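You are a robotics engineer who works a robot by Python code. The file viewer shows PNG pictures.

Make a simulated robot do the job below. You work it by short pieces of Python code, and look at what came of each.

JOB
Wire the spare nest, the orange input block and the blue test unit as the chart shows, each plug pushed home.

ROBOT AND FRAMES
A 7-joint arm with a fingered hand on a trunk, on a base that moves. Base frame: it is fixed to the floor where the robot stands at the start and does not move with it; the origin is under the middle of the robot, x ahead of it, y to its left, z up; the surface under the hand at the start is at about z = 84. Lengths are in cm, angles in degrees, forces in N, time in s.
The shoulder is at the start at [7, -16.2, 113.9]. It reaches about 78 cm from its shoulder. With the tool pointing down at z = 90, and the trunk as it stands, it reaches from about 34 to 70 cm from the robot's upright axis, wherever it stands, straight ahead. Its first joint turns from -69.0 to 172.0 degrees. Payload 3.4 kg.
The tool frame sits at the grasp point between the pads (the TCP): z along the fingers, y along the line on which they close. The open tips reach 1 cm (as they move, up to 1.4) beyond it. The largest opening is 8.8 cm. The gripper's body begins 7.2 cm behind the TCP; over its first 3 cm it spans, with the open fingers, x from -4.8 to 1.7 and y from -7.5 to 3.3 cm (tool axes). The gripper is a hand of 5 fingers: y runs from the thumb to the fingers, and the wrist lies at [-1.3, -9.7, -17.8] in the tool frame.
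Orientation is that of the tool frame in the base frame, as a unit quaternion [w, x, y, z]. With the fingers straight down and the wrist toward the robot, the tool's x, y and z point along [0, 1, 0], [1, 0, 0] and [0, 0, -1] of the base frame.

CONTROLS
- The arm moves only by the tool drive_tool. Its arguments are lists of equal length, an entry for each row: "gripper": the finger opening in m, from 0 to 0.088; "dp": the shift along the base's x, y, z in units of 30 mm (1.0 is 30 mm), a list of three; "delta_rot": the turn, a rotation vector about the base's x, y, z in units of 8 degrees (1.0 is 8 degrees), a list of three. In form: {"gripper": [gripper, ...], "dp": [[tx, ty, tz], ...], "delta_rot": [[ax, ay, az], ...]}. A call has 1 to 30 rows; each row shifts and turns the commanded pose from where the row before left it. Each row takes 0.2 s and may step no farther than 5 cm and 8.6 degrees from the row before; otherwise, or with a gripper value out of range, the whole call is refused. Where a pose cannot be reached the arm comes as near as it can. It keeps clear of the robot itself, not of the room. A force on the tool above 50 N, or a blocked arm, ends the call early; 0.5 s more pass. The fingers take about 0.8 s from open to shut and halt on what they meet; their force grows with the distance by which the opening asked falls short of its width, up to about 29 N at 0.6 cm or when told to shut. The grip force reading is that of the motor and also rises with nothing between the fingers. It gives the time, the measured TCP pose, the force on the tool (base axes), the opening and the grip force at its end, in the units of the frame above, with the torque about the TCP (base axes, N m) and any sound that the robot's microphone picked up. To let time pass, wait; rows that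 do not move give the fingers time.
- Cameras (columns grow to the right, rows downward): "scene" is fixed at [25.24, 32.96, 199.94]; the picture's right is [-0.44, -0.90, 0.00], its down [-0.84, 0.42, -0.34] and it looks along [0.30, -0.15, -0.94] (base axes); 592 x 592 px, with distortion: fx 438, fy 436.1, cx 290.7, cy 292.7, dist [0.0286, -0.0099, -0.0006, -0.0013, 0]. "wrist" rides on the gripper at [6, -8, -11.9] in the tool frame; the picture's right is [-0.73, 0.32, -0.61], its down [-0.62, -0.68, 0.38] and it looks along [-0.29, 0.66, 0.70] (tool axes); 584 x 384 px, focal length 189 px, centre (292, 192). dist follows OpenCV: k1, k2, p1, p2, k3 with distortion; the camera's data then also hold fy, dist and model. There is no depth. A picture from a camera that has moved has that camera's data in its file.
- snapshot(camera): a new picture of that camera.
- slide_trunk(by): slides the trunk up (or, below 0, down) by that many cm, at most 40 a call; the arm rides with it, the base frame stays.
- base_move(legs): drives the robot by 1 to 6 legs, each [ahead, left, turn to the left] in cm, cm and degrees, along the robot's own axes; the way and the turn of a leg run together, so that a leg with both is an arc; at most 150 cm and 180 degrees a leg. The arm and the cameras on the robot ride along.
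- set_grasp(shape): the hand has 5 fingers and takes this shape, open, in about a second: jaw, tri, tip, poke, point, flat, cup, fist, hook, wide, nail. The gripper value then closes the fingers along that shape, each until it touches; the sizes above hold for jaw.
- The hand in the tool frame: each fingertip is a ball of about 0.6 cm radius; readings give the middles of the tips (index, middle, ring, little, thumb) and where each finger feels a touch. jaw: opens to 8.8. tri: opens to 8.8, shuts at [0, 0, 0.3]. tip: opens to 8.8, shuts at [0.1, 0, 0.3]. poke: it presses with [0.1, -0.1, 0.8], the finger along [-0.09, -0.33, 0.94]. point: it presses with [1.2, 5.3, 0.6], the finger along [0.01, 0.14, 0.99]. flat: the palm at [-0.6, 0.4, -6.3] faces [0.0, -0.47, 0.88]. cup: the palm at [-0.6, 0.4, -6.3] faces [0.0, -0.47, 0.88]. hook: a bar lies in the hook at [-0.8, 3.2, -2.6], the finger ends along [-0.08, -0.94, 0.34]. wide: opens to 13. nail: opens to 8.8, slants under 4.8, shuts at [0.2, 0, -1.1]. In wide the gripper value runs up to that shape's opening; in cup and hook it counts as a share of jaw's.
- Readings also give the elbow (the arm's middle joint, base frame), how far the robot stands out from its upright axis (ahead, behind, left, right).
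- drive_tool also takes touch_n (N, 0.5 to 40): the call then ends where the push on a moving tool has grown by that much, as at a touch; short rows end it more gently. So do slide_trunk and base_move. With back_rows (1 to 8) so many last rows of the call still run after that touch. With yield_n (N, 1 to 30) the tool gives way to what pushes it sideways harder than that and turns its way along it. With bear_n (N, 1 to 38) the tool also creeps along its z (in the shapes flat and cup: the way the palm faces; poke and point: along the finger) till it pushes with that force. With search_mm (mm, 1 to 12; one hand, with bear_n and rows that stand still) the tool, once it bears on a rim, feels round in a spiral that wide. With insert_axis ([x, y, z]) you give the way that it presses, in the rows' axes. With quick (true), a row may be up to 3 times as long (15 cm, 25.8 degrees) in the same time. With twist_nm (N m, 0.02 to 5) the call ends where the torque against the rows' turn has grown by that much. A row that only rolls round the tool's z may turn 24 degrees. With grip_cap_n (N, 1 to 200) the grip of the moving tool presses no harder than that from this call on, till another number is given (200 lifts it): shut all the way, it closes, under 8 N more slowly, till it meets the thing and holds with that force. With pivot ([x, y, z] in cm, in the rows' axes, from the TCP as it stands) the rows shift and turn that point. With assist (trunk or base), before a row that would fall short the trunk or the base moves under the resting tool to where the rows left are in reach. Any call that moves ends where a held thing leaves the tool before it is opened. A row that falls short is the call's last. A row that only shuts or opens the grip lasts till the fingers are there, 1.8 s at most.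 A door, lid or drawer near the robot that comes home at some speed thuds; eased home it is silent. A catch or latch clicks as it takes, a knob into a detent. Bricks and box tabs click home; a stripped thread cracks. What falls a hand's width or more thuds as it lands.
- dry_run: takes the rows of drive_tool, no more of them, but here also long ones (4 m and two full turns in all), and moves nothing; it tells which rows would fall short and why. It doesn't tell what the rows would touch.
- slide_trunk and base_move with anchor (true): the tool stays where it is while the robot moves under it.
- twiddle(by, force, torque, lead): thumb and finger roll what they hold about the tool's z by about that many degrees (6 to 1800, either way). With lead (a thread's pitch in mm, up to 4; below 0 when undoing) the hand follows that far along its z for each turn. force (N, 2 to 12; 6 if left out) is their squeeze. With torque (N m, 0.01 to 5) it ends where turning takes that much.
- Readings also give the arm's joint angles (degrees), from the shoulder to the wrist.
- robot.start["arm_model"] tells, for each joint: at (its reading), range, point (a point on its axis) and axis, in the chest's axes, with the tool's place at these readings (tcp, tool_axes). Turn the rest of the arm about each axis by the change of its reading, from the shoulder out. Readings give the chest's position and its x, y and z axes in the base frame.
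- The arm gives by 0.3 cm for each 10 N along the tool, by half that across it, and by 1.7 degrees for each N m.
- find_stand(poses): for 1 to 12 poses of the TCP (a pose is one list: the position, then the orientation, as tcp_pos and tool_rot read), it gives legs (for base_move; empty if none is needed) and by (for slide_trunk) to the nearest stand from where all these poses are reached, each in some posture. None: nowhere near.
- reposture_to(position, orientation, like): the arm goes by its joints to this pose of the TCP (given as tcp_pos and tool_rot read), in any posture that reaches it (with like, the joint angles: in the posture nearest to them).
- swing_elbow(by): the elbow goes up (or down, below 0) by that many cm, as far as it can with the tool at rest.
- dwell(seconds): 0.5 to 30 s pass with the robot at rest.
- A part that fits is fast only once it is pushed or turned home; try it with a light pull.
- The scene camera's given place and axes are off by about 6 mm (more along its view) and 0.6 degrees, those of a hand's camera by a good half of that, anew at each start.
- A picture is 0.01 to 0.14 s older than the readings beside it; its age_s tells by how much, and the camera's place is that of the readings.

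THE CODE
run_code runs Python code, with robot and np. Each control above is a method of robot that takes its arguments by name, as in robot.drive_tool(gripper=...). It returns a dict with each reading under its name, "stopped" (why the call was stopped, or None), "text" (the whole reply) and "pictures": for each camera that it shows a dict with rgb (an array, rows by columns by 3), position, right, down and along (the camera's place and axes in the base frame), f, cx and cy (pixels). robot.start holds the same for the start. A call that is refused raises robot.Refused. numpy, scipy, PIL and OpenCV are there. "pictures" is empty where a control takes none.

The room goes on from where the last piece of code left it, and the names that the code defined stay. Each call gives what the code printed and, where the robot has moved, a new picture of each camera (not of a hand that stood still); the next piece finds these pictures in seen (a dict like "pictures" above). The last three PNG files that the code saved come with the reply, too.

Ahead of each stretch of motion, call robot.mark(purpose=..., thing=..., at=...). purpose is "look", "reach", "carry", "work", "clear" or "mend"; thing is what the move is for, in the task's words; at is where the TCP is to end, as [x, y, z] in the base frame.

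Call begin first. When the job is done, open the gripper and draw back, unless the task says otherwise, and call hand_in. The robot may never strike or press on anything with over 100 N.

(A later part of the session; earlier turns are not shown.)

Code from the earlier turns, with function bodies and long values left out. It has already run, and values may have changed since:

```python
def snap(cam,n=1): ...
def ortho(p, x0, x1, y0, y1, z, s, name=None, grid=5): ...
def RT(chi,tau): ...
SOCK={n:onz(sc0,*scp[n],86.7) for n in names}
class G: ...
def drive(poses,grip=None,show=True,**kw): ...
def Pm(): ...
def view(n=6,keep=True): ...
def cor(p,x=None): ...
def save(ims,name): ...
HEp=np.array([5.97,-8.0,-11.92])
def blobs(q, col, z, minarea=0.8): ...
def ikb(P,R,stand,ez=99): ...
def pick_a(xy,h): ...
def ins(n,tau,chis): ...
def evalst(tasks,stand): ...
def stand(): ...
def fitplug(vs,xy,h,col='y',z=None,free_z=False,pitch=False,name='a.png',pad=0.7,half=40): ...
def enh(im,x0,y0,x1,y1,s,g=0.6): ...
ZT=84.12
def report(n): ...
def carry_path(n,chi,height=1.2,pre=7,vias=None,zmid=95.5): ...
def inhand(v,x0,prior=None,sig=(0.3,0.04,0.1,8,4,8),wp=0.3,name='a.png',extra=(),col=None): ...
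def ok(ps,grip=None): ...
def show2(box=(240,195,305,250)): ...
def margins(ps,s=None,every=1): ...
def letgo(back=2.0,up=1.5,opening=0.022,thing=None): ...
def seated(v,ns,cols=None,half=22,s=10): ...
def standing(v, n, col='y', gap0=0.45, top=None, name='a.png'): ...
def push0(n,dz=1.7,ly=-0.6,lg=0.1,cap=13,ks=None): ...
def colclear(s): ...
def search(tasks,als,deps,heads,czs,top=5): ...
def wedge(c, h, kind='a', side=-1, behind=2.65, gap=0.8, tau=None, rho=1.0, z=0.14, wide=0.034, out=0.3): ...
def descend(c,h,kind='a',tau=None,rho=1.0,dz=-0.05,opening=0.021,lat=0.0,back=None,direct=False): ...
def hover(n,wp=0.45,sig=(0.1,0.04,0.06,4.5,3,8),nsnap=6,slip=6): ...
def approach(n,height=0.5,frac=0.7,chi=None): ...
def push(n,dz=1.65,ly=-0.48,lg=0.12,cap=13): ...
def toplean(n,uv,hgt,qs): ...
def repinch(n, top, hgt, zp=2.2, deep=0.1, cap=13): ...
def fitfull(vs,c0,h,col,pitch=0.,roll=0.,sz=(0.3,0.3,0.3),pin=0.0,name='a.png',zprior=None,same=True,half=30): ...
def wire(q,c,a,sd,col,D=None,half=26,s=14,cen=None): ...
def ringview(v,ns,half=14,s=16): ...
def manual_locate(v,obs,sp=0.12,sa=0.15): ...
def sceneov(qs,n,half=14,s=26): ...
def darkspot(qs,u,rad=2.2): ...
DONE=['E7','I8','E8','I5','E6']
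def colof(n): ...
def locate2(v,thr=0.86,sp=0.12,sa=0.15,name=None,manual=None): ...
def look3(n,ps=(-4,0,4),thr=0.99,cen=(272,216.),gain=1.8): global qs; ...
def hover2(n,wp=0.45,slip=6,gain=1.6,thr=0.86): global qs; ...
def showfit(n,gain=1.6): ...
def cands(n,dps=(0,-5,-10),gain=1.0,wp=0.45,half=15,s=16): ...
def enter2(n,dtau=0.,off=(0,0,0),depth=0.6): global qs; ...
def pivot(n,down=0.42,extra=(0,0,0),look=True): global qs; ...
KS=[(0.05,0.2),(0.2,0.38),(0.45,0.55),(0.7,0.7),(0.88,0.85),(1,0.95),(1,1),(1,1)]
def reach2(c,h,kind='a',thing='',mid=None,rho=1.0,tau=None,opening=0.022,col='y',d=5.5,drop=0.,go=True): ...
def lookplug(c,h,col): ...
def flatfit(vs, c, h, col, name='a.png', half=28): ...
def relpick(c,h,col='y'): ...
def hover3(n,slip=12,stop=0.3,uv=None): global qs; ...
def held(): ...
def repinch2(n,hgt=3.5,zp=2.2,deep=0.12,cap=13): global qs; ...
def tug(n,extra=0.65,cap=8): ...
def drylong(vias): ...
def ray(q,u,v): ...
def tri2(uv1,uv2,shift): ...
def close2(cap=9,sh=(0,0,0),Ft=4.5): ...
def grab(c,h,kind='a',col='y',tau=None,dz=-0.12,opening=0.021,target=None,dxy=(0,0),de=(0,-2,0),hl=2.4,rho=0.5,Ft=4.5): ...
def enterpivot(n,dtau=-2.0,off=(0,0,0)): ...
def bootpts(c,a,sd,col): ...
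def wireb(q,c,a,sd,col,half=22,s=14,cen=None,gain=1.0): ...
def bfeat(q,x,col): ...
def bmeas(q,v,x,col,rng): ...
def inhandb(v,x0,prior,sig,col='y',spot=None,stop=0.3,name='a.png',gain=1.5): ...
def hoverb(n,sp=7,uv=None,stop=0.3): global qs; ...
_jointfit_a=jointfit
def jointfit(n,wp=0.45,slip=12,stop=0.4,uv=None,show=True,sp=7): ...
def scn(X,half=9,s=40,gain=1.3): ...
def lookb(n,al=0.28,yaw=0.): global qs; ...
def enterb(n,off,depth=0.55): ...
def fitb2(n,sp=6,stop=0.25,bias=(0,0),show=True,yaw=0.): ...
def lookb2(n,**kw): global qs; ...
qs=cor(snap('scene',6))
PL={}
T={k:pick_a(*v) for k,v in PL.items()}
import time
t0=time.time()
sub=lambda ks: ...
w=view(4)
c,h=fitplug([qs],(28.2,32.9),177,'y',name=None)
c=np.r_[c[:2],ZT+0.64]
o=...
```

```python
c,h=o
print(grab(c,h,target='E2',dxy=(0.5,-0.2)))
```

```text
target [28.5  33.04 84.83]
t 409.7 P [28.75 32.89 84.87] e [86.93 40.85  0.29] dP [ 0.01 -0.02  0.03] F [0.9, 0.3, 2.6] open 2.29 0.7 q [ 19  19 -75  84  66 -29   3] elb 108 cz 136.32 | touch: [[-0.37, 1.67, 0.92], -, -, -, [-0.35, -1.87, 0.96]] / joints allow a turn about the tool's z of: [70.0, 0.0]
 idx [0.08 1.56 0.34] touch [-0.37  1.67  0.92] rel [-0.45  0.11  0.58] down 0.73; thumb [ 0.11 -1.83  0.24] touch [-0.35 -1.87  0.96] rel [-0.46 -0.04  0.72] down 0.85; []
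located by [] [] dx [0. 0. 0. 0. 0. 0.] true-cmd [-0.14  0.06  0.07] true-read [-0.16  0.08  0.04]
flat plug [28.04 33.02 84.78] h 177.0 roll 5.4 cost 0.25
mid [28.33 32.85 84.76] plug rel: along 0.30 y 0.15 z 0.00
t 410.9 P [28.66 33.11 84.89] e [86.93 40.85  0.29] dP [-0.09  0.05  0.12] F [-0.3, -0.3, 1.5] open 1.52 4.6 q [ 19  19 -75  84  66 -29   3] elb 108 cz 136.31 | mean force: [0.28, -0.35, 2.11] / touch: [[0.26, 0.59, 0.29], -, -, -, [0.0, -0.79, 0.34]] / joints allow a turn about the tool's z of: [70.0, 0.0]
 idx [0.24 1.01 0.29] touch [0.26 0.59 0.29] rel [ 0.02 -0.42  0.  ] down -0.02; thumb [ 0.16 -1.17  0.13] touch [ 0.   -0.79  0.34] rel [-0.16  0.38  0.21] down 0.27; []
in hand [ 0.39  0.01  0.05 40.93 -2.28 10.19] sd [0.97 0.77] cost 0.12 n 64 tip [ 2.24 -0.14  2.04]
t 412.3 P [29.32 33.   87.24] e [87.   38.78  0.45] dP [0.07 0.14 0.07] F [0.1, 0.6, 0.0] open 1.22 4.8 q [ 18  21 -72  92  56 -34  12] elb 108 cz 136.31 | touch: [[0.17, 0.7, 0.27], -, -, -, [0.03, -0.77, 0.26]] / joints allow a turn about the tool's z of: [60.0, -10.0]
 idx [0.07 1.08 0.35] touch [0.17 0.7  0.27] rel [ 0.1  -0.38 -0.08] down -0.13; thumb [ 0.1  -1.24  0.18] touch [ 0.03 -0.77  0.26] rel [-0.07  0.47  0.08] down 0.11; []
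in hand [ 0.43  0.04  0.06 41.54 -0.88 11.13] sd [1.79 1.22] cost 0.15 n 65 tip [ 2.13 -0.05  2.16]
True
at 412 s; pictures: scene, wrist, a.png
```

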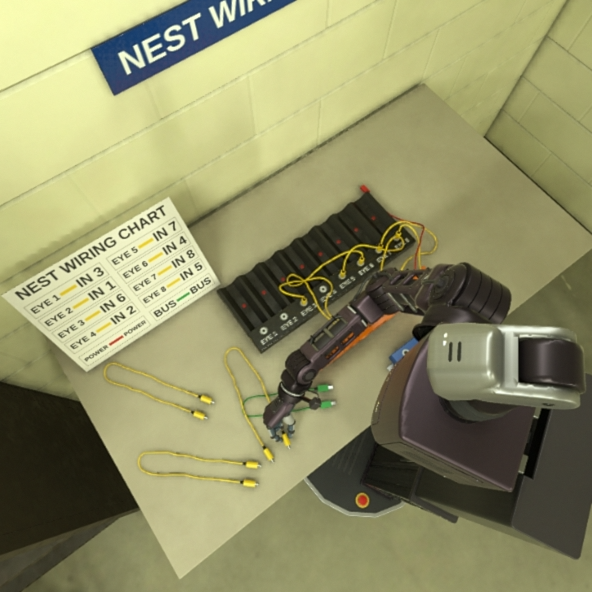

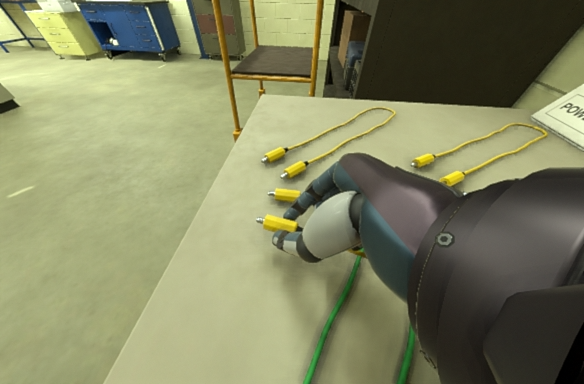

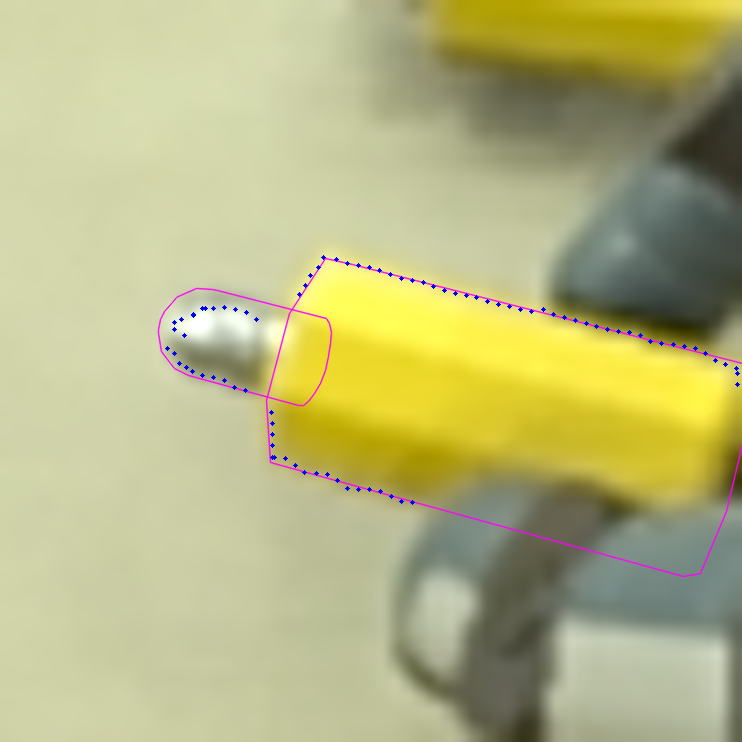

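```python
def clr(n,chi,tau=-57,zp=1.7):
    R=RT(chi,tau); P=SOCK[n]+[0,0,zp]-R@np.array([0.1,0,0.3]); C=P+R@HEp; kn=P+R@np.array([0,-4,-5.]); m,q,E=ikb(P,R,stand())
    d=lambda X:min((np.linalg.norm((X-SOCK[k])[:2]),k) for k in DONE)
    print(n,chi,'margin',round(m),'cam',C.round(1),'%.1f %s'%d(C),'knuckle %.1f %s'%d(kn),None if q is None else q.round())
for chi in(70,78,85,92,100,125): clr('E2',chi)
qs=cor(snap('scene',4)); ortho(qs,25,80,-35,45,88,14,'b.png')
```

```text
E2 70 margin 33 cam [41.7 16.5 90.8] 9.3 I4 knuckle 7.9 E3 [-17.  10. -27. 102. -60. -46.   6.]
E2 78 margin 38 cam [42.3 14.4 90.8] 7.1 I4 knuckle 7.2 E3 [-16.  17. -31. 104. -56. -43.   6.]
E2 85 margin 39 cam [43.  12.6 90.8] 5.2 I4 knuckle 6.6 E3 [-15.  24. -35. 105. -52. -40.   7.]
E2 92 margin 38 cam [43.9 10.9 90.8] 3.3 I4 knuckle 5.9 E3 [ -8.  35. -48. 106. -52. -42.  17.]
E2 100 margin 38 cam [45.2  9.2 90.8] 1.2 I4 knuckle 5.2 E3 [  3.  45. -64. 106. -54. -43.  28.]
E2 125 margin 43 cam [50.7  5.1 90.8] 4.2 I5 knuckle 2.6 E3 [  35.   56. -104.  101.  -77.  -34.   62.]
at 412 s; pictures: b.png
```

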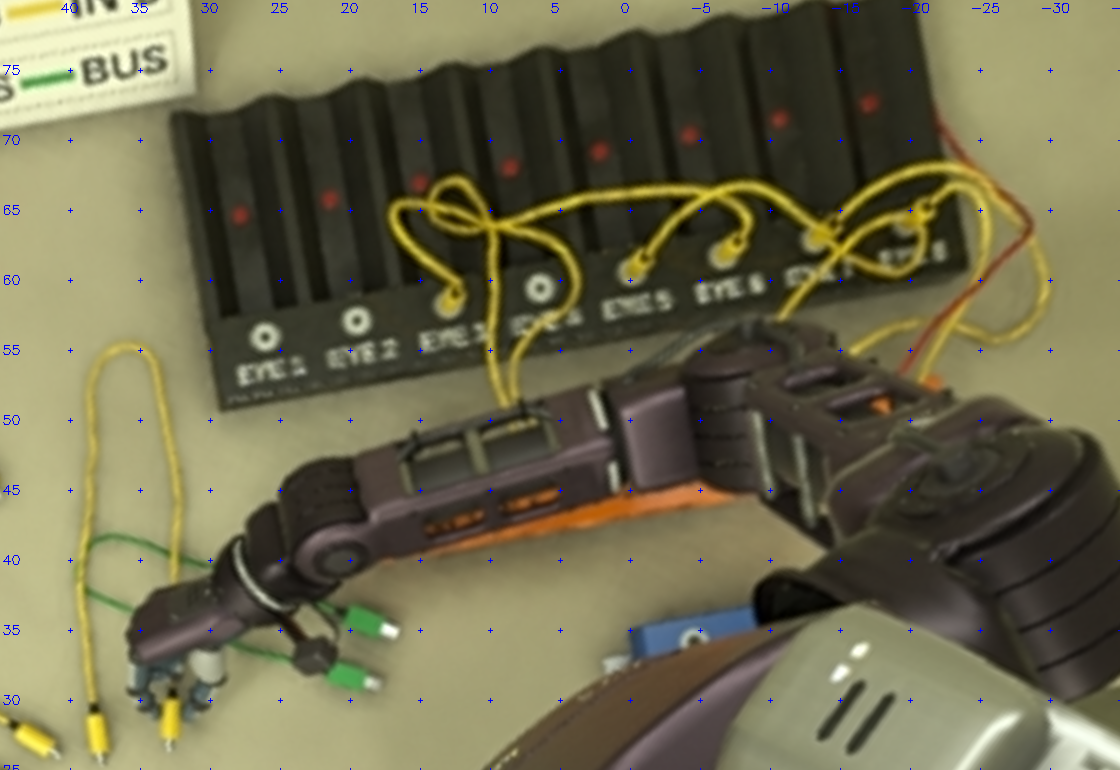

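```python
n='E2'
ps=carry_path(n,86,height=1.1,pre=9,vias=lambda P0,e0,Ph,ei:[(np.array([34,31.5,94.]),e0+(ei-e0)*0.25),(np.array([47,25,97.]),e0+(ei-e0)*0.7)])
print(margins(ps).round(), np.array([(P+R@HEp)[2] for P,R in ps]).round(1))
if ok(ps,0):
    drive(ps,0.0); print(held())
    if held(): hover3(n)
```

```text
[47. 40. 32. 27. 23. 19. 12.  6. 10. 14. 15. 18. 23. 30. 34.] [101.3 103.5 105.8 107.  107.4 107.4 107.1 106.5 105.5 104.1 102.4 100.4  97.4  94.3  92.7]
15 rows: every row is in reach
t 415.8 P [56.7  19.36 91.42] e [ 85.76 -57.01  -0.61] dP [-0.    0.07 -0.01] F [0.5, 0.6, -1.2] open 1.21 4.3 q [ 14  43 -78 111 -46 -68  32] elb 113 cz 136.28 | touch: [[0.1, 0.7, 0.31], -, -, -, [0.04, -0.64, 0.14]] / joints allow a turn about the tool's z of: [100.0, -150.0]
True
located by ['E1', 'E2'] ['E3'] dx [ 0.03  0.13 -0.05 -0.01  0.06  0.04] true-cmd [-0.12 -0.06 -0.04] true-read [-0.12 -0.13 -0.03]
in hand [ 0.44  0.07  0.08 42.87 -1.19 11.97] sd [1.95 1.29] cost 0.27 n 65 tip [ 2.12 -0.08  2.24]
in hand [ 0.58  0.09 -0.01 17.42  1.97  3.75] sd [2.18 1.46] cost 0.65 n 72 tip [2.93 0.1  1.15]
in hand [ 0.43  0.07  0.08 42.51 -1.43 12.23] sd [2.04 1.35] cost 0.27 n 65 tip [ 2.13 -0.09  2.22]
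in hand [ 0.56  0.1  -0.03 19.73  3.63 10.12] sd [3.43 2.24] cost 0.66 n 72 tip [2.87 0.19 1.23]
in hand [ 0.44  0.07  0.08 42.89 -1.18 12.12] sd [1.96 1.3 ] cost 0.27 n 65 tip [ 2.12 -0.08  2.24]
joint [ 0.41  0.06  0.11 27.82 -8.81 16.99] spot [284.06 310.69] res [-0.08 -0.61] sd 3.2107388573558957
top seen-model px [-0.08 -0.63]
tip-socket [-0.5  -0.59  0.97] lean [-5.55 -7.63] camera z 92.7
at 416 s; pictures: scene, wrist, a.png
```

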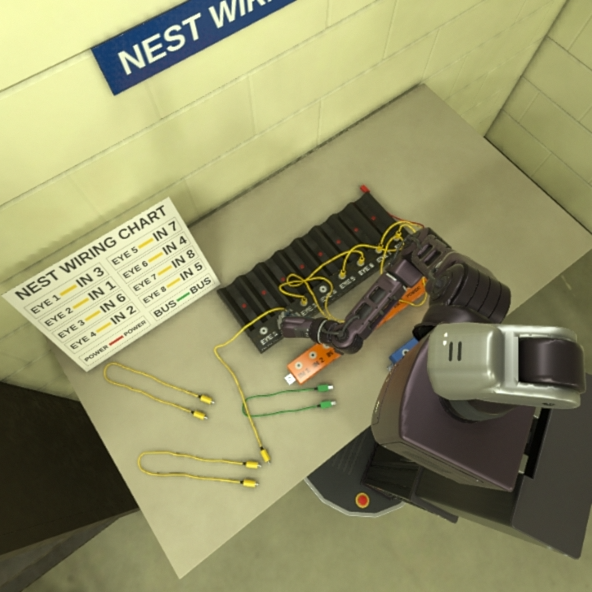

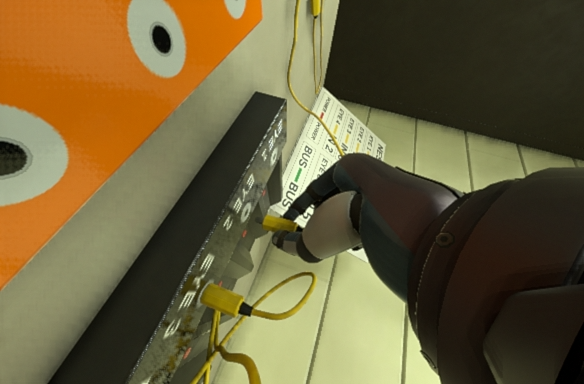

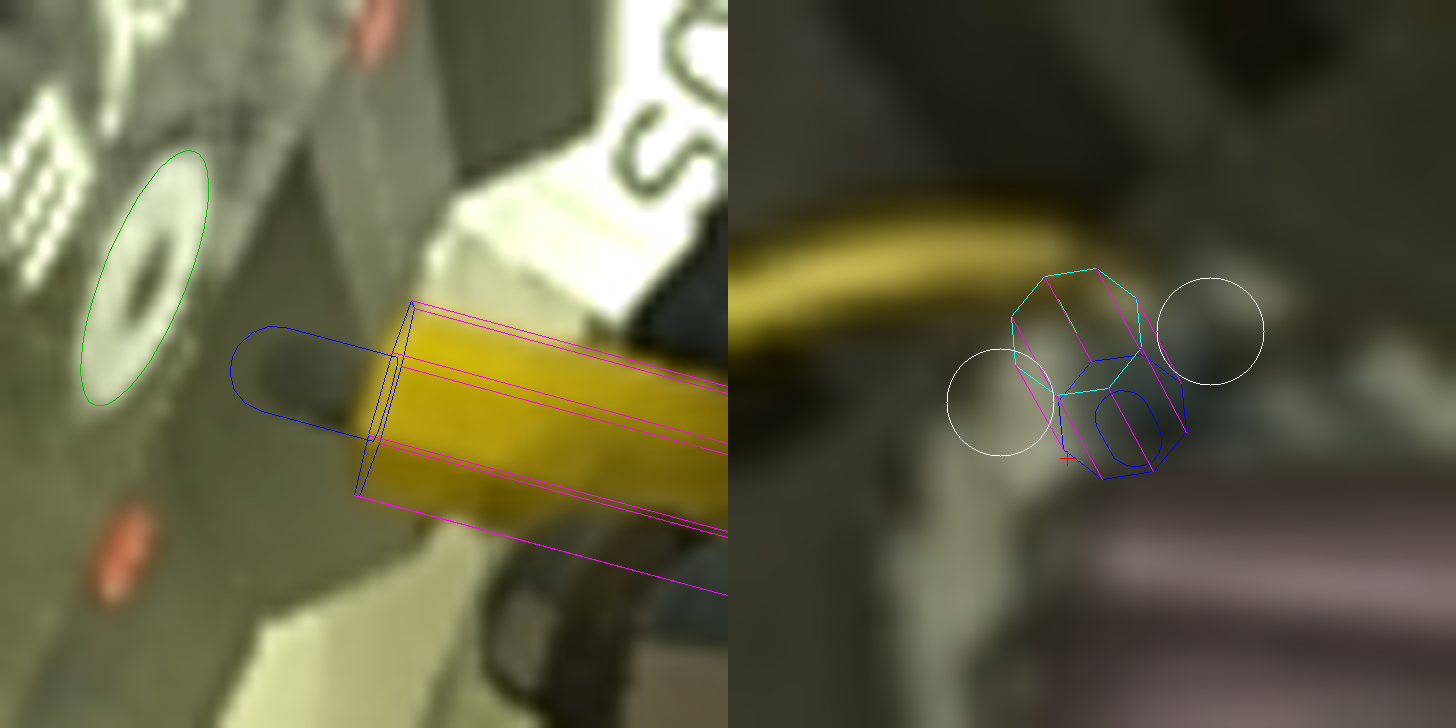

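```python
w=view(10); G.w=w; locate2(w); G.bias=G.Pt-Pm()
G.x,G.c,G.a,G.side,im=inhand(w,G.x0,prior=G.x0,sig=(0.1,0.04,0.06,8,4,8),wp=0.45,name=None); report(n)
save([im,enh(w['rgb'],240,190,310,255,11,0.6)],'b.png')
cands(n,dps=(0,-6,-12),gain=1.5)
```

```text
located by ['E1', 'E2'] ['E3'] dx [ 0.03  0.13 -0.06 -0.01  0.06  0.04] true-cmd [-0.12 -0.06 -0.04] true-read [-0.12 -0.13 -0.03]
in hand [ 0.46  0.06  0.07 46.25  0.98 13.83] sd [2.32 1.48] cost 0.21 n 63 tip [2.02 0.01 2.36]
tip-socket [ 0.38 -0.19  0.99] lean [13.35  0.76] camera z 92.7
in hand [ 0.46  0.06  0.08 46.27  1.04 14.29] sd [0.3  0.47] cost 0.21 n 62 tip [2.02 0.02 2.37]
   tip [ 0.39 -0.18  0.99] lean [13.38  0.81] top [-1.47 -1.81]
in hand [ 0.42  0.06  0.09 40.29 -3.02 15.6 ] sd [0.3  0.49] cost 0.25 n 63 tip [ 2.19 -0.17  2.14]
   tip [ 0.1  -0.36  0.97] lean [ 7.21 -2.79] top [-0.94 -1.41]
in hand [ 0.38  0.06  0.05 34.3  -6.91 11.48] sd [0.3  0.52] cost 0.29 n 63 tip [ 2.35 -0.36  1.86]
   tip [-0.24 -0.52  0.98] lean [ 0.98 -6.22] top [-0.5  -1.19]
at 416 s; pictures: b.png, a.png
```

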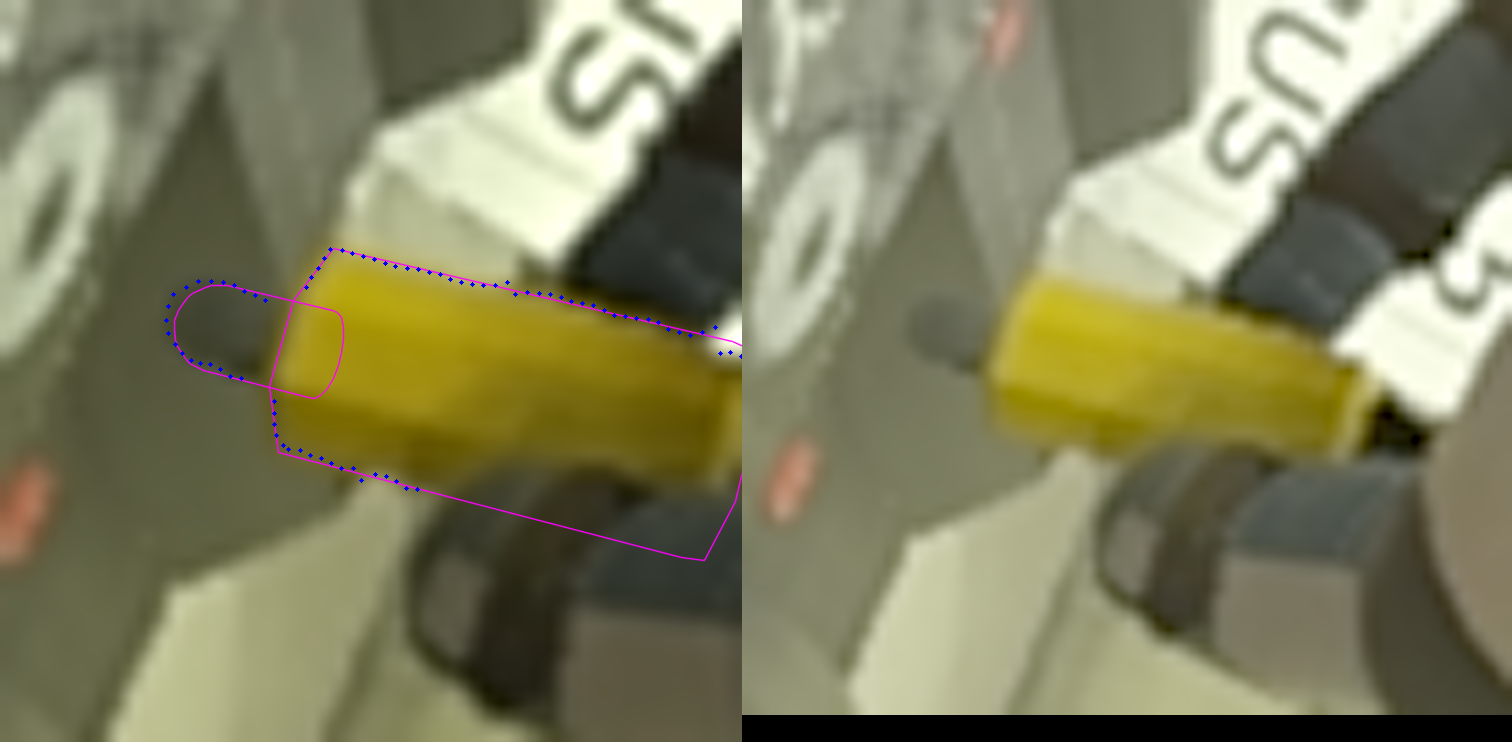

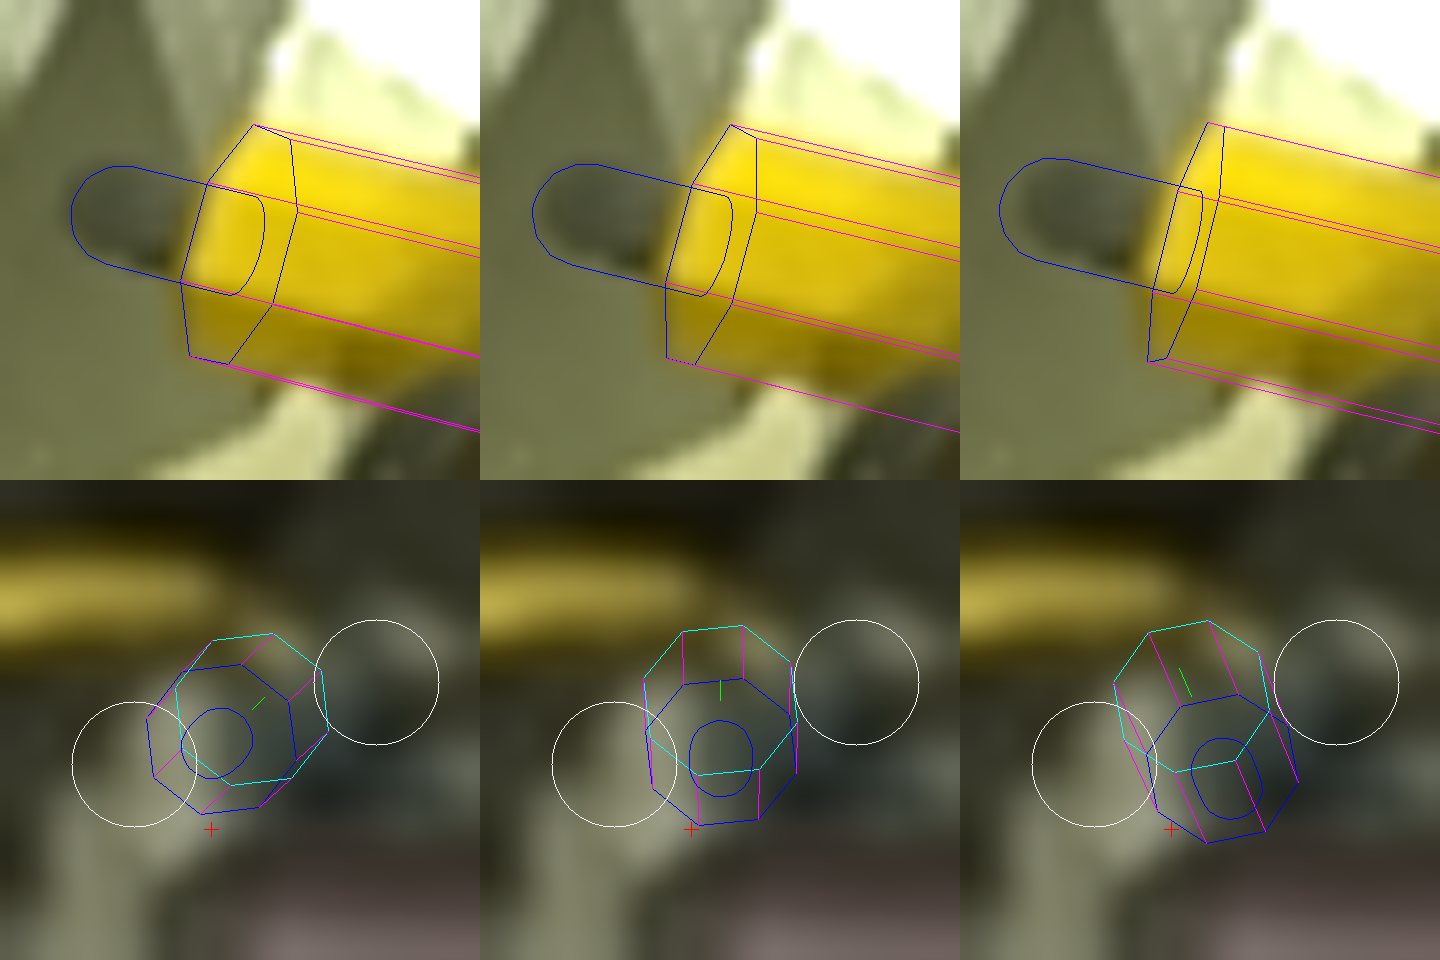

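```python
G.nospot=True
def jointfit(n,wp=0.45,slip=12,stop=0.4,uv=None,show=True,sp=7):
    return _jointfit_a(n,wp,slip,stop,False if G.nospot else uv,show,sp)
pr=G.x0.copy(); pr[3]=43.5; pr[4]=-0.8
G.x,G.c,G.a,G.side,im=inhand(w,pr,prior=pr,sig=(0.1,0.04,0.06,1.5,2,8),wp=0.45,name=None); report(n)
G.thing='yellow lead plug into EYE 2'
print(enterpivot(n,dtau=6.0))
```

```text
in hand [ 0.44  0.07  0.07 43.9  -0.62 11.89] sd [1.19 0.84] cost 0.22 n 64 tip [ 2.09 -0.05  2.26]
tip-socket [ 0.26 -0.25  0.99] lean [10.95 -0.66] camera z 92.7
t 418.5 P [56.72 19.59 90.14] e [ 85.72 -51.19  -1.16] dP [0. 0. 0.] F [0.0, 0.5, -0.2] open 1.39 6.1 q [ 14  43 -77 110 -41 -64  34] elb 113 cz 136.27 | touch: [[0.16, 0.69, 0.28], -, -, -, [0.16, -0.67, 0.28]] / joints allow a turn about the tool's z of: [110.0, -150.0] / stopped in row 10: the force on the tool changed by as much as was asked; the commanded pose now lies on the row's line, as far along as the tool got
STOPPED: stopped in row 10: the force on the tool changed by as much as was asked; the commanded pose now lies on the row's line, as far along as the tool got
 idx [0.16 0.98 0.38] touch [0.16 0.69 0.28] rel [ 0.   -0.29 -0.1 ] down -0.06; thumb [ 0.1  -1.24  0.18] touch [ 0.16 -0.67  0.28] rel [0.06 0.57 0.1 ] down 0.10; []
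tip at [-0.03  0.02 -0.36]
pinch-socket: g -0.35 y -0.07 z 2.41 force g -0.0 y 0.5 z -0.2
located by ['E1'] ['E3'] dx [ 0.08  0.06 -0.1  -0.03  0.04  0.01] true-cmd [ 0.04 -0.11  0.04] true-read [ 0.04 -0.11  0.04]
joint [ 0.39  0.07  0.07 43.96 -0.52 12.49] spot None res [0. 0.] sd 3.2133485810441345
top seen-model px [1.73 1.48]
tip-socket [ 0.14  0.06 -0.24] lean [5.22 0.38] camera z 92.8
axis at pinch [-0.11  0.05  2.49]
t 419.9 P [56.81 19.6  89.93] e [ 85.67 -51.29  -1.31] dP [-0.02  0.06  0.21] F [-0.6, 0.3, 4.6] open 1.13 9.6 q [ 14  43 -77 110 -42 -63  34] elb 113 cz 136.28 | touch: [[0.16, 0.7, 0.31], -, -, -, [0.01, -0.73, 0.2]] / joints allow a turn about the tool's z of: [110.0, -150.0]
 idx [0.16 0.98 0.38] touch [0.16 0.7  0.31] rel [ 0.   -0.28 -0.07] down -0.04; thumb [-0.01 -1.16  0.2 ] touch [ 0.01 -0.73  0.2 ] rel [0.02 0.43 0.  ] down 0.01; []
located by ['E1'] ['E3'] dx [ 0.03  0.01 -0.1  -0.01  0.02  0.01] true-cmd [-0.06 -0.1   0.23] true-read [-0.04 -0.15  0.02]
pinch-socket: g -0.13 y -0.02 z 2.30 force g -0.6 y 0.3 z 4.6
joint [ 0.28  0.07  0.09 40.58 -1.8  14.06] spot None res [0. 0.] sd 3.245545904454829
top seen-model px None
tip-socket [ 0.05  0.02 -0.33] lean [ 1.81 -0.54] camera z 92.6
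True
at 420 s; pictures: scene, wrist, a.png
```

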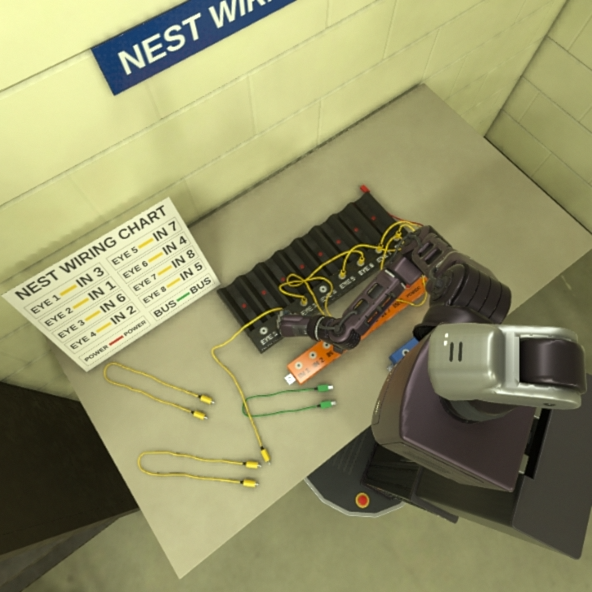

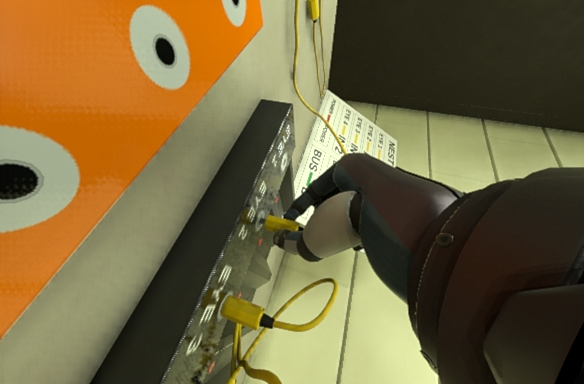

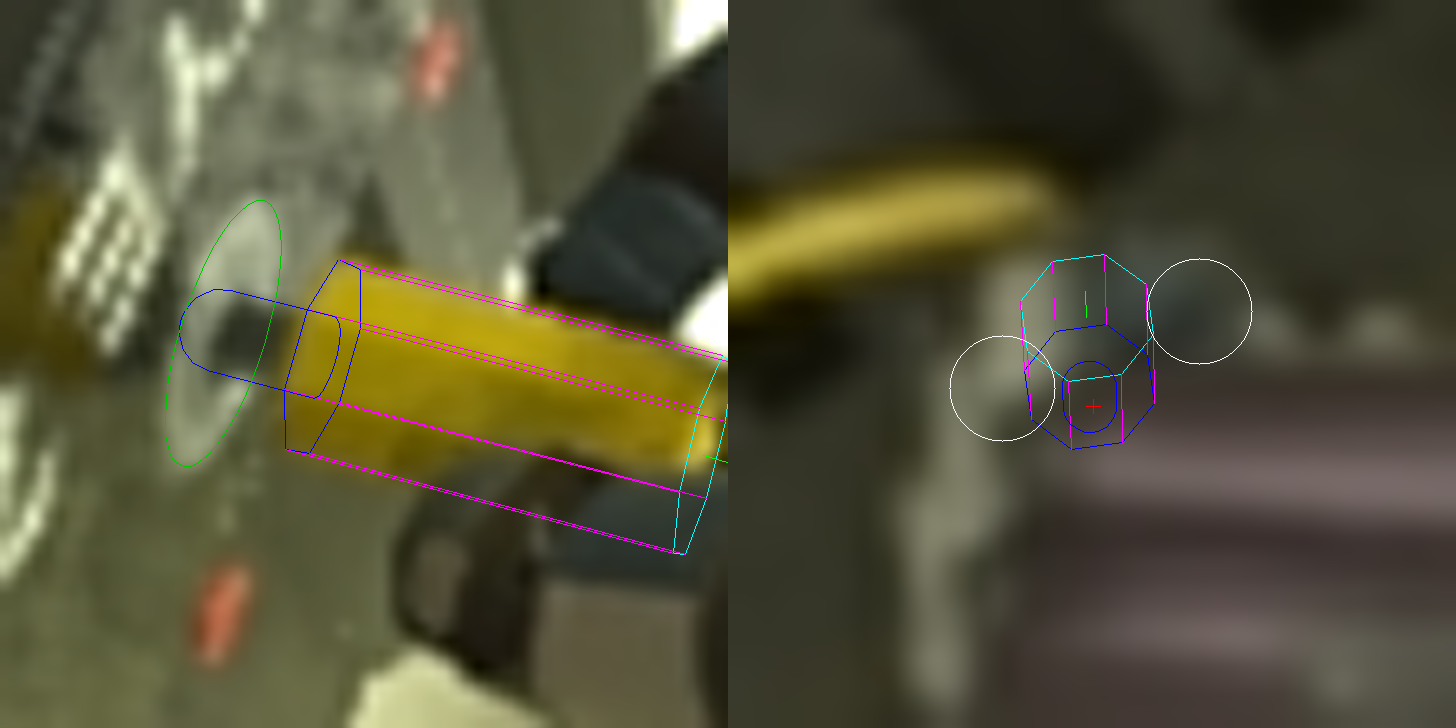

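```python
r=push0(n,dz=1.25,ly=-0.45,lg=0.03,cap=13,ks=KS); print(G.snap); show2()
```

```text
t 421.6 P [56.73 19.36 89.17] e [ 85.82 -51.34  -1.37] dP [-0.1   0.27  0.7 ] F [1.3, 3.5, 13.6] open 1.16 13.1 q [ 14  43 -77 107 -43 -62  36] elb 113 cz 136.22 | touch: [[0.01, 0.89, 0.32], -, -, -, [-0.13, -0.46, 0.06]] / joints allow a turn about the tool's z of: [110.0, -160.0] / heard: snap
 idx [-0.02  1.19  0.33] touch [0.01 0.89 0.32] rel [ 0.03 -0.3  -0.01] down 0.02; thumb [-0.16 -0.97  0.14] touch [-0.13 -0.46  0.06] rel [ 0.03  0.51 -0.08] down -0.04; []
pinch-socket: g -0.14 y -0.07 z 1.71 force g 1.0 y 3.6 z 13.6
True
at 422 s; pictures: scene, wrist, b.png
```

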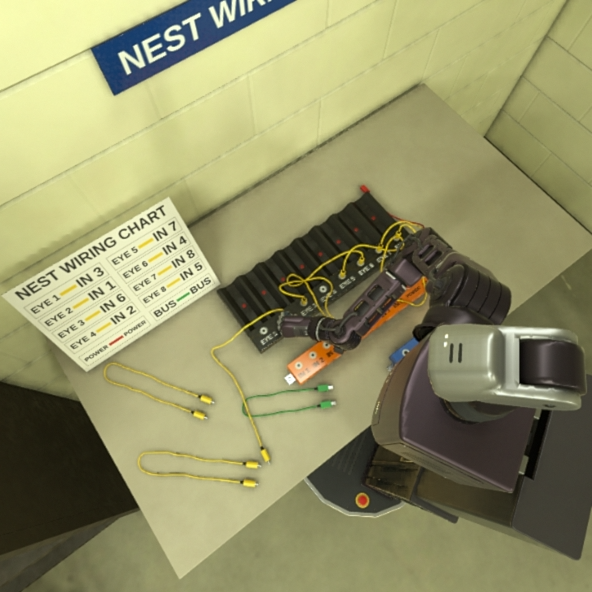

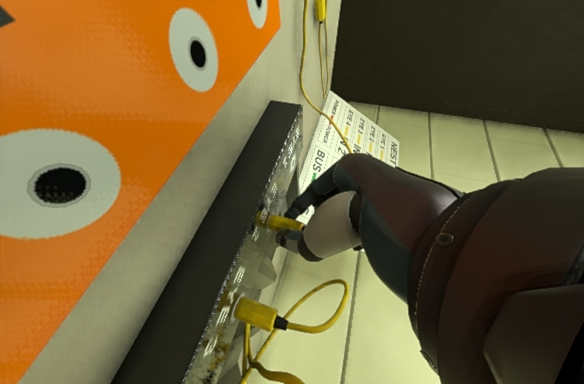

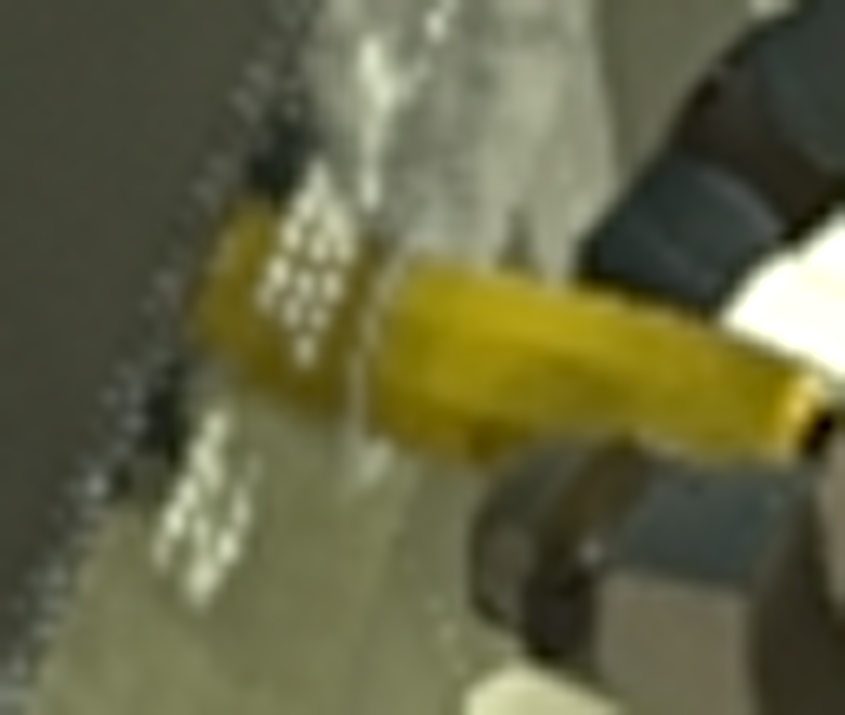

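```python
def finish(n,extra=0.65,back=2.0,up=1.5,opening=0.022,ns=None):
    robot.mark(purpose='work',thing=G.thing+' (light pull)',at=(Pm()+[0,0,0.3]).tolist())
    r=tug(n,extra=extra); F=r.get('mean force',r['wrist_force'])[2]
    if F>-1.8: print('PULL TOO LIGHT OR PLUG FREE'); return False
    DONE.append(n); letgo(back,up,opening)
    w=view(4); G.w=w; locate2(w); save(seated(w,ns or [n],half=18,s=12),'b.png'); return True
print(finish(n,ns=['E2','E3']))
qs=cor(snap('scene',6)); ortho(qs,15,75,0,70,84.8,14,'a.png')
for b in blobs(qs,'y',84.8): 
    if b[0][1]>25 and b[0][0]<70: print(np.round(b[0],1),round(b[1]),b[2])
```

```text
t 422.7 P [56.96 19.44 89.62] e [ 85.78 -50.95  -0.74] dP [ 0.11  0.02 -0.2 ] F [1.2, 0.9, -5.2] open 1.13 8.5 q [ 14  43 -76 109 -41 -63  34] elb 113 cz 136.16 | mean force: [0.69, 1.16, -4.94] / touch: [[0.17, 0.73, 0.33], -, -, -, [0.25, -0.69, 0.29]] / joints allow a turn about the tool's z of: [110.0, -150.0]
pinch-socket: g -0.09 y -0.13 z 1.87 force g 0.6 y 1.2 z -4.9
t 425.7 P [55.42 19.5  92.66] e [ 85.58 -51.2   -0.85] dP [ 0.12 -0.01  0.09] F [0.1, 0.5, 0.2] open 2.28 0.0 q [ 13  44 -76 117 -40 -68  29] elb 113 cz 136.14 | joints allow a turn about the tool's z of: [110.0, -150.0]
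located by ['E1', 'I2'] ['E3', 'E2'] dx [ 0.02  0.07 -0.06  0.02  0.09 -0.03] true-cmd [ 0.03 -0.19  0.05] true-read [-0.1  -0.18 -0.04]
True
[46.8 47. ] -137 3.3299999999999996
[43.9 50. ] -137 3.1
[27.8 38.8] -177 3.3899999999999997
[27.2 42.9] -122 3.2700000000000005
[23.7 45.2] -124 3.17
at 426 s; pictures: scene, wrist, b.png, a.png
```

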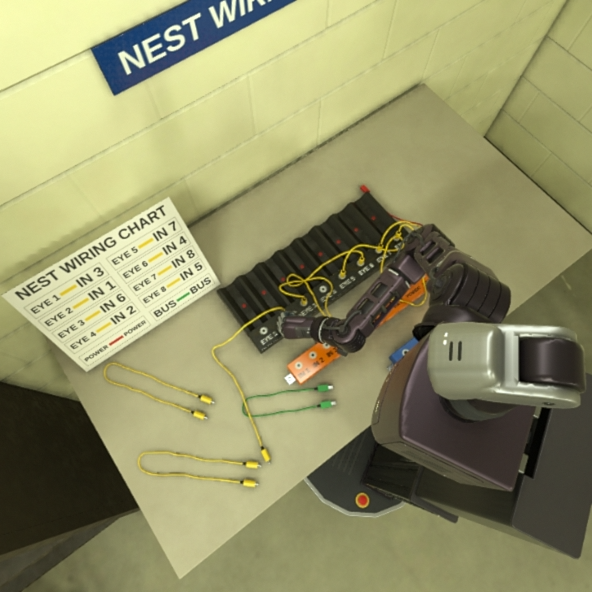

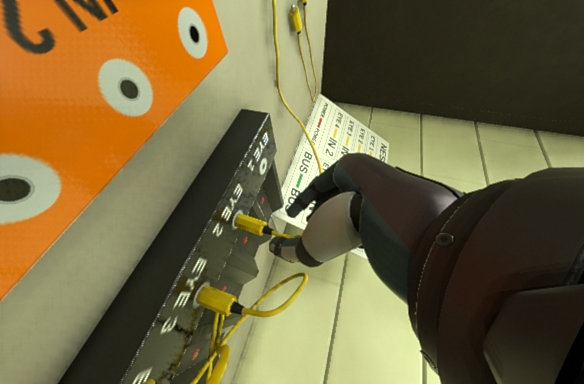

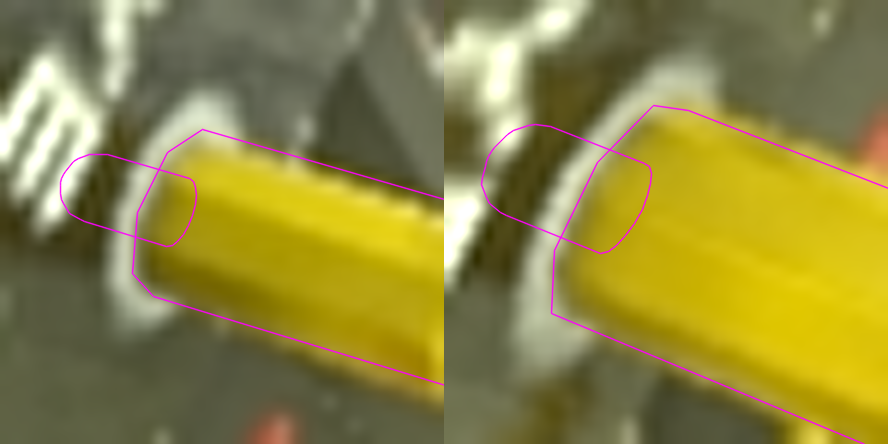

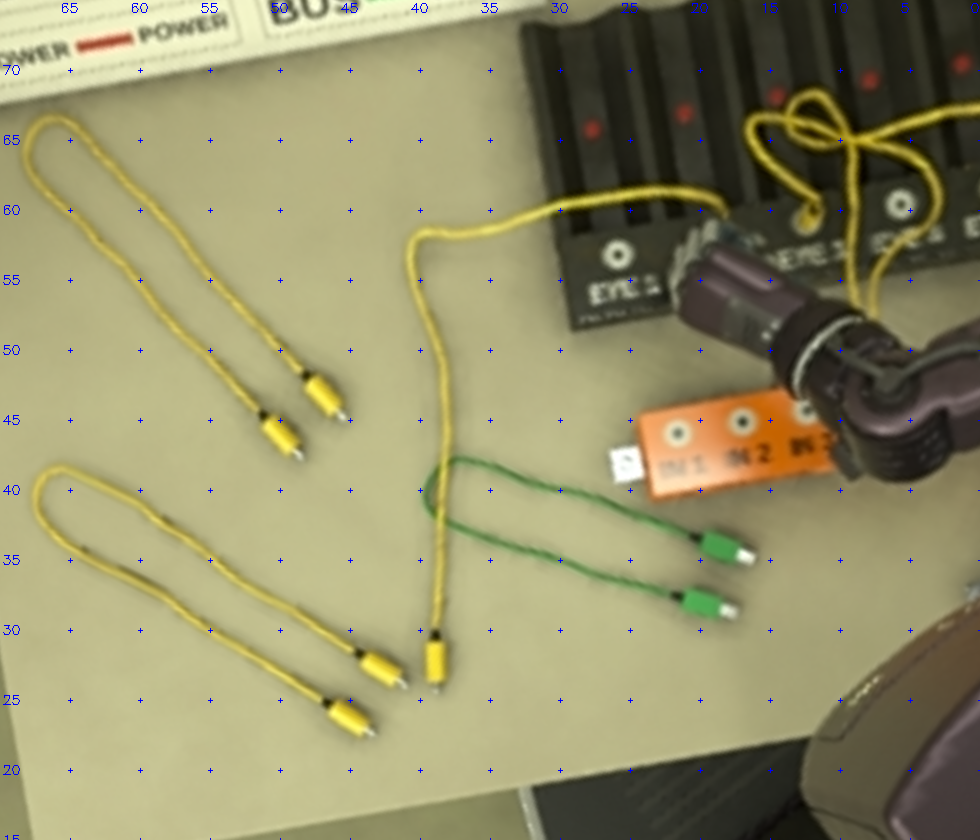

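```python
c,h=fitplug([qs],(27.8,38.8),183,'y',name=None); c=np.r_[c[:2],ZT+0.64]
o=reach2(c,h,'a','yellow lead plug for IN 1',mid=lambda P0,e0,Pp,ep:[(np.array([50,22,96.]),e0+(ep-e0)*0.15),(np.array([38,33,95.5]),e0+(ep-e0)*0.7)])
print(o)
```

```text
plug [27.62 38.87 84.76] heading 182.9 pitch 0.0 rms 0.39
[31.66 39.18 89.1 ] [92.95 41.    1.  ] [24. 14. 12. 19. 27. 40. 39.]
14 rows: every row is in reach
t 429.8 P [31.64 39.18 89.13] e [93.18 40.77  0.65] dP [-0.02 -0.    0.03] F [0.0, -0.6, 0.3] open 2.28 0.2 q [ 26  11 -67  77  73 -44  -5] elb 109 cz 136.25 | joints allow a turn about the tool's z of: [130.0, -50.0]
located by [] [] dx [0. 0. 0. 0. 0. 0.] true-cmd [-0.13 -0.08  0.02] true-read [-0.11 -0.08 -0.01]
plug [27.45 39.02 84.76] heading 182.5 pitch -0.0 rms 0.24
flat plug [27.54 39.   84.81] h 182.1 roll 17.1 cost 0.37
(array([27.54, 39.  , 84.76]), np.float64(182.0735897352996))
at 430 s; pictures: scene, wrist, a.png
```

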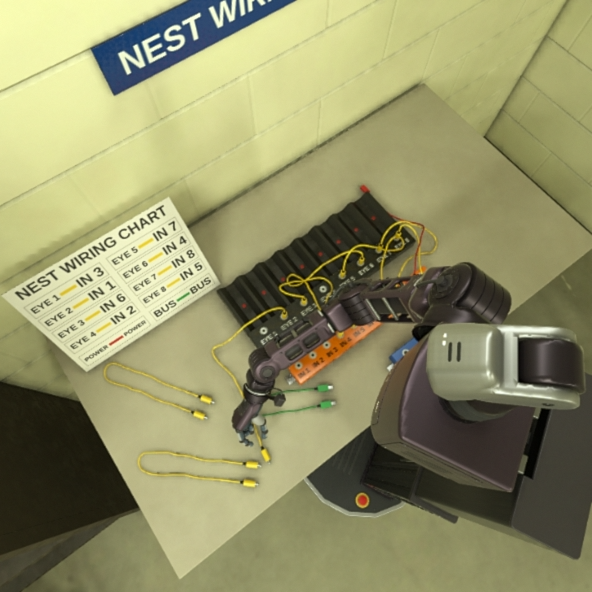

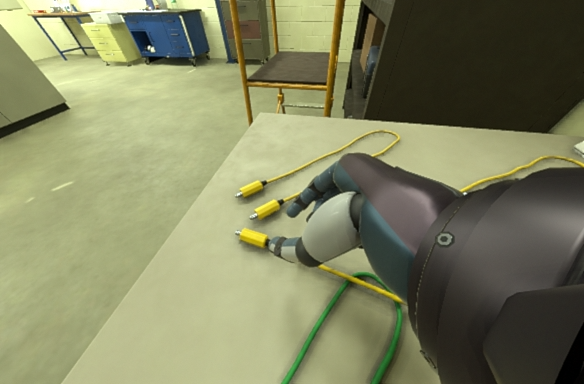

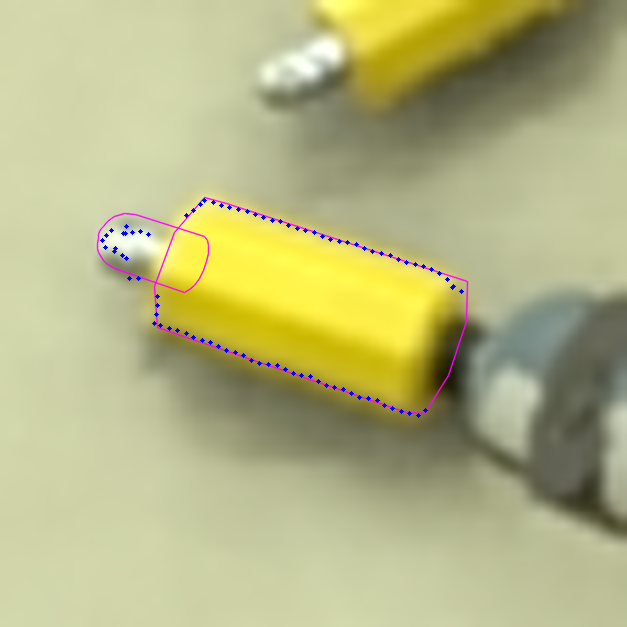

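```python
c,h=o
print(grab(c,h,target='I1',dxy=(0.4,-0.3),dz=-0.15))
for chi in(85,92,100,108,115): clr('I1',chi,-54)
```

```text
target [27.98 39.05 84.8 ]
t 431.7 P [28.11 39.09 84.96] e [92.27 40.97  0.5 ] dP [-0.   -0.04  0.18] F [0.3, -0.6, 4.8] open 2.14 0.0 q [ 22   6 -70  68  74 -37 -11] elb 108 cz 136.26 | touch: [[-0.35, 1.65, 0.92], -, -, -, [-0.42, -1.95, 0.82]] / joints allow a turn about the tool's z of: [0.0, -40.0]
 idx [-0.08  1.51  0.33] touch [-0.35  1.65  0.92] rel [-0.27  0.14  0.59] down 0.62; thumb [ 0.13 -1.75  0.15] touch [-0.42 -1.95  0.82] rel [-0.55 -0.2   0.67] down 0.86; []
located by [] [] dx [0. 0. 0. 0. 0. 0.] true-cmd [-0.05 -0.01  0.13] true-read [-0.05  0.03 -0.04]
flat plug [27.62 38.94 84.77] h 182.9 roll 2.4 cost 0.23
mid [27.89 38.99 84.75] plug rel: along 0.27 y -0.04 z 0.01
t 432.4 P [28.09 39.13 85.  ] e [92.27 40.97  0.5 ] dP [-0.02  0.    0.22] F [0.8, 0.6, 5.0] open 0.72 5.3 q [ 22   6 -70  69  74 -37 -11] elb 108 cz 136.25 | mean force: [0.69, 0.2, 4.93] / touch: [[-0.35, 1.1, 0.77], -, -, -, [-0.14, -1.01, 0.64]] / joints allow a turn about the tool's z of: [0.0, -40.0]
 idx [0.05 1.17 0.37] touch [-0.35  1.1   0.77] rel [-0.4  -0.07  0.4 ] down 0.56; thumb [ 0.05 -1.23  0.27] touch [-0.14 -1.01  0.64] rel [-0.19  0.22  0.37] down 0.41; []
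in hand [ 0.21 -0.   -0.02 41.04  1.07  5.56] sd [0.97 0.77] cost 0.18 n 61 tip [2.   0.06 1.99]
t 433.9 P [28.57 38.79 87.2 ] e [92.19 38.91  0.69] dP [ 0.06 -0.04  0.02] F [-0.5, 0.2, -0.5] open 1.1 4.1 q [ 23   9 -70  78  65 -39   0] elb 108 cz 136.25 | touch: [[0.07, 0.65, 0.38], -, -, -, [0.05, -0.72, 0.31]] / joints allow a turn about the tool's z of: [120.0, -60.0]
 idx [0.1  1.12 0.24] touch [0.07 0.65 0.38] rel [-0.03 -0.47  0.14] down 0.12; thumb [-0.04 -1.12  0.26] touch [ 0.05 -0.72  0.31] rel [0.09 0.4  0.05] down -0.01; []
in hand [ 0.23 -0.03  0.05 41.36 -1.7  -3.99] sd [1.62 1.13] cost 0.13 n 58 tip [ 1.93 -0.06  2.  ]
True
I1 85 margin 34 cam [29.5 15.  91.4] 17.7 I4 knuckle 12.2 I4 [-26.  11. -43. 107. -70. -46.   9.]
I1 92 margin 35 cam [30.4 13.3 91.4] 16.3 I4 knuckle 11.4 I4 [-24.  18. -47. 109. -65. -44.   8.]
I1 100 margin 33 cam [31.7 11.6 91.4] 14.6 I4 knuckle 10.7 I4 [-15.  29. -58. 111. -61. -47.  13.]
I1 108 margin 32 cam [33.3 10.1 91.4] 12.8 I4 knuckle 9.9 I4 [ -7.  36. -68. 112. -58. -46.  17.]
I1 115 margin 32 cam [34.8  8.9 91.4] 11.1 I4 knuckle 9.3 I4 [  4.  41. -81. 112. -58. -47.  22.]
at 434 s; pictures: scene, wrist, a.png
```

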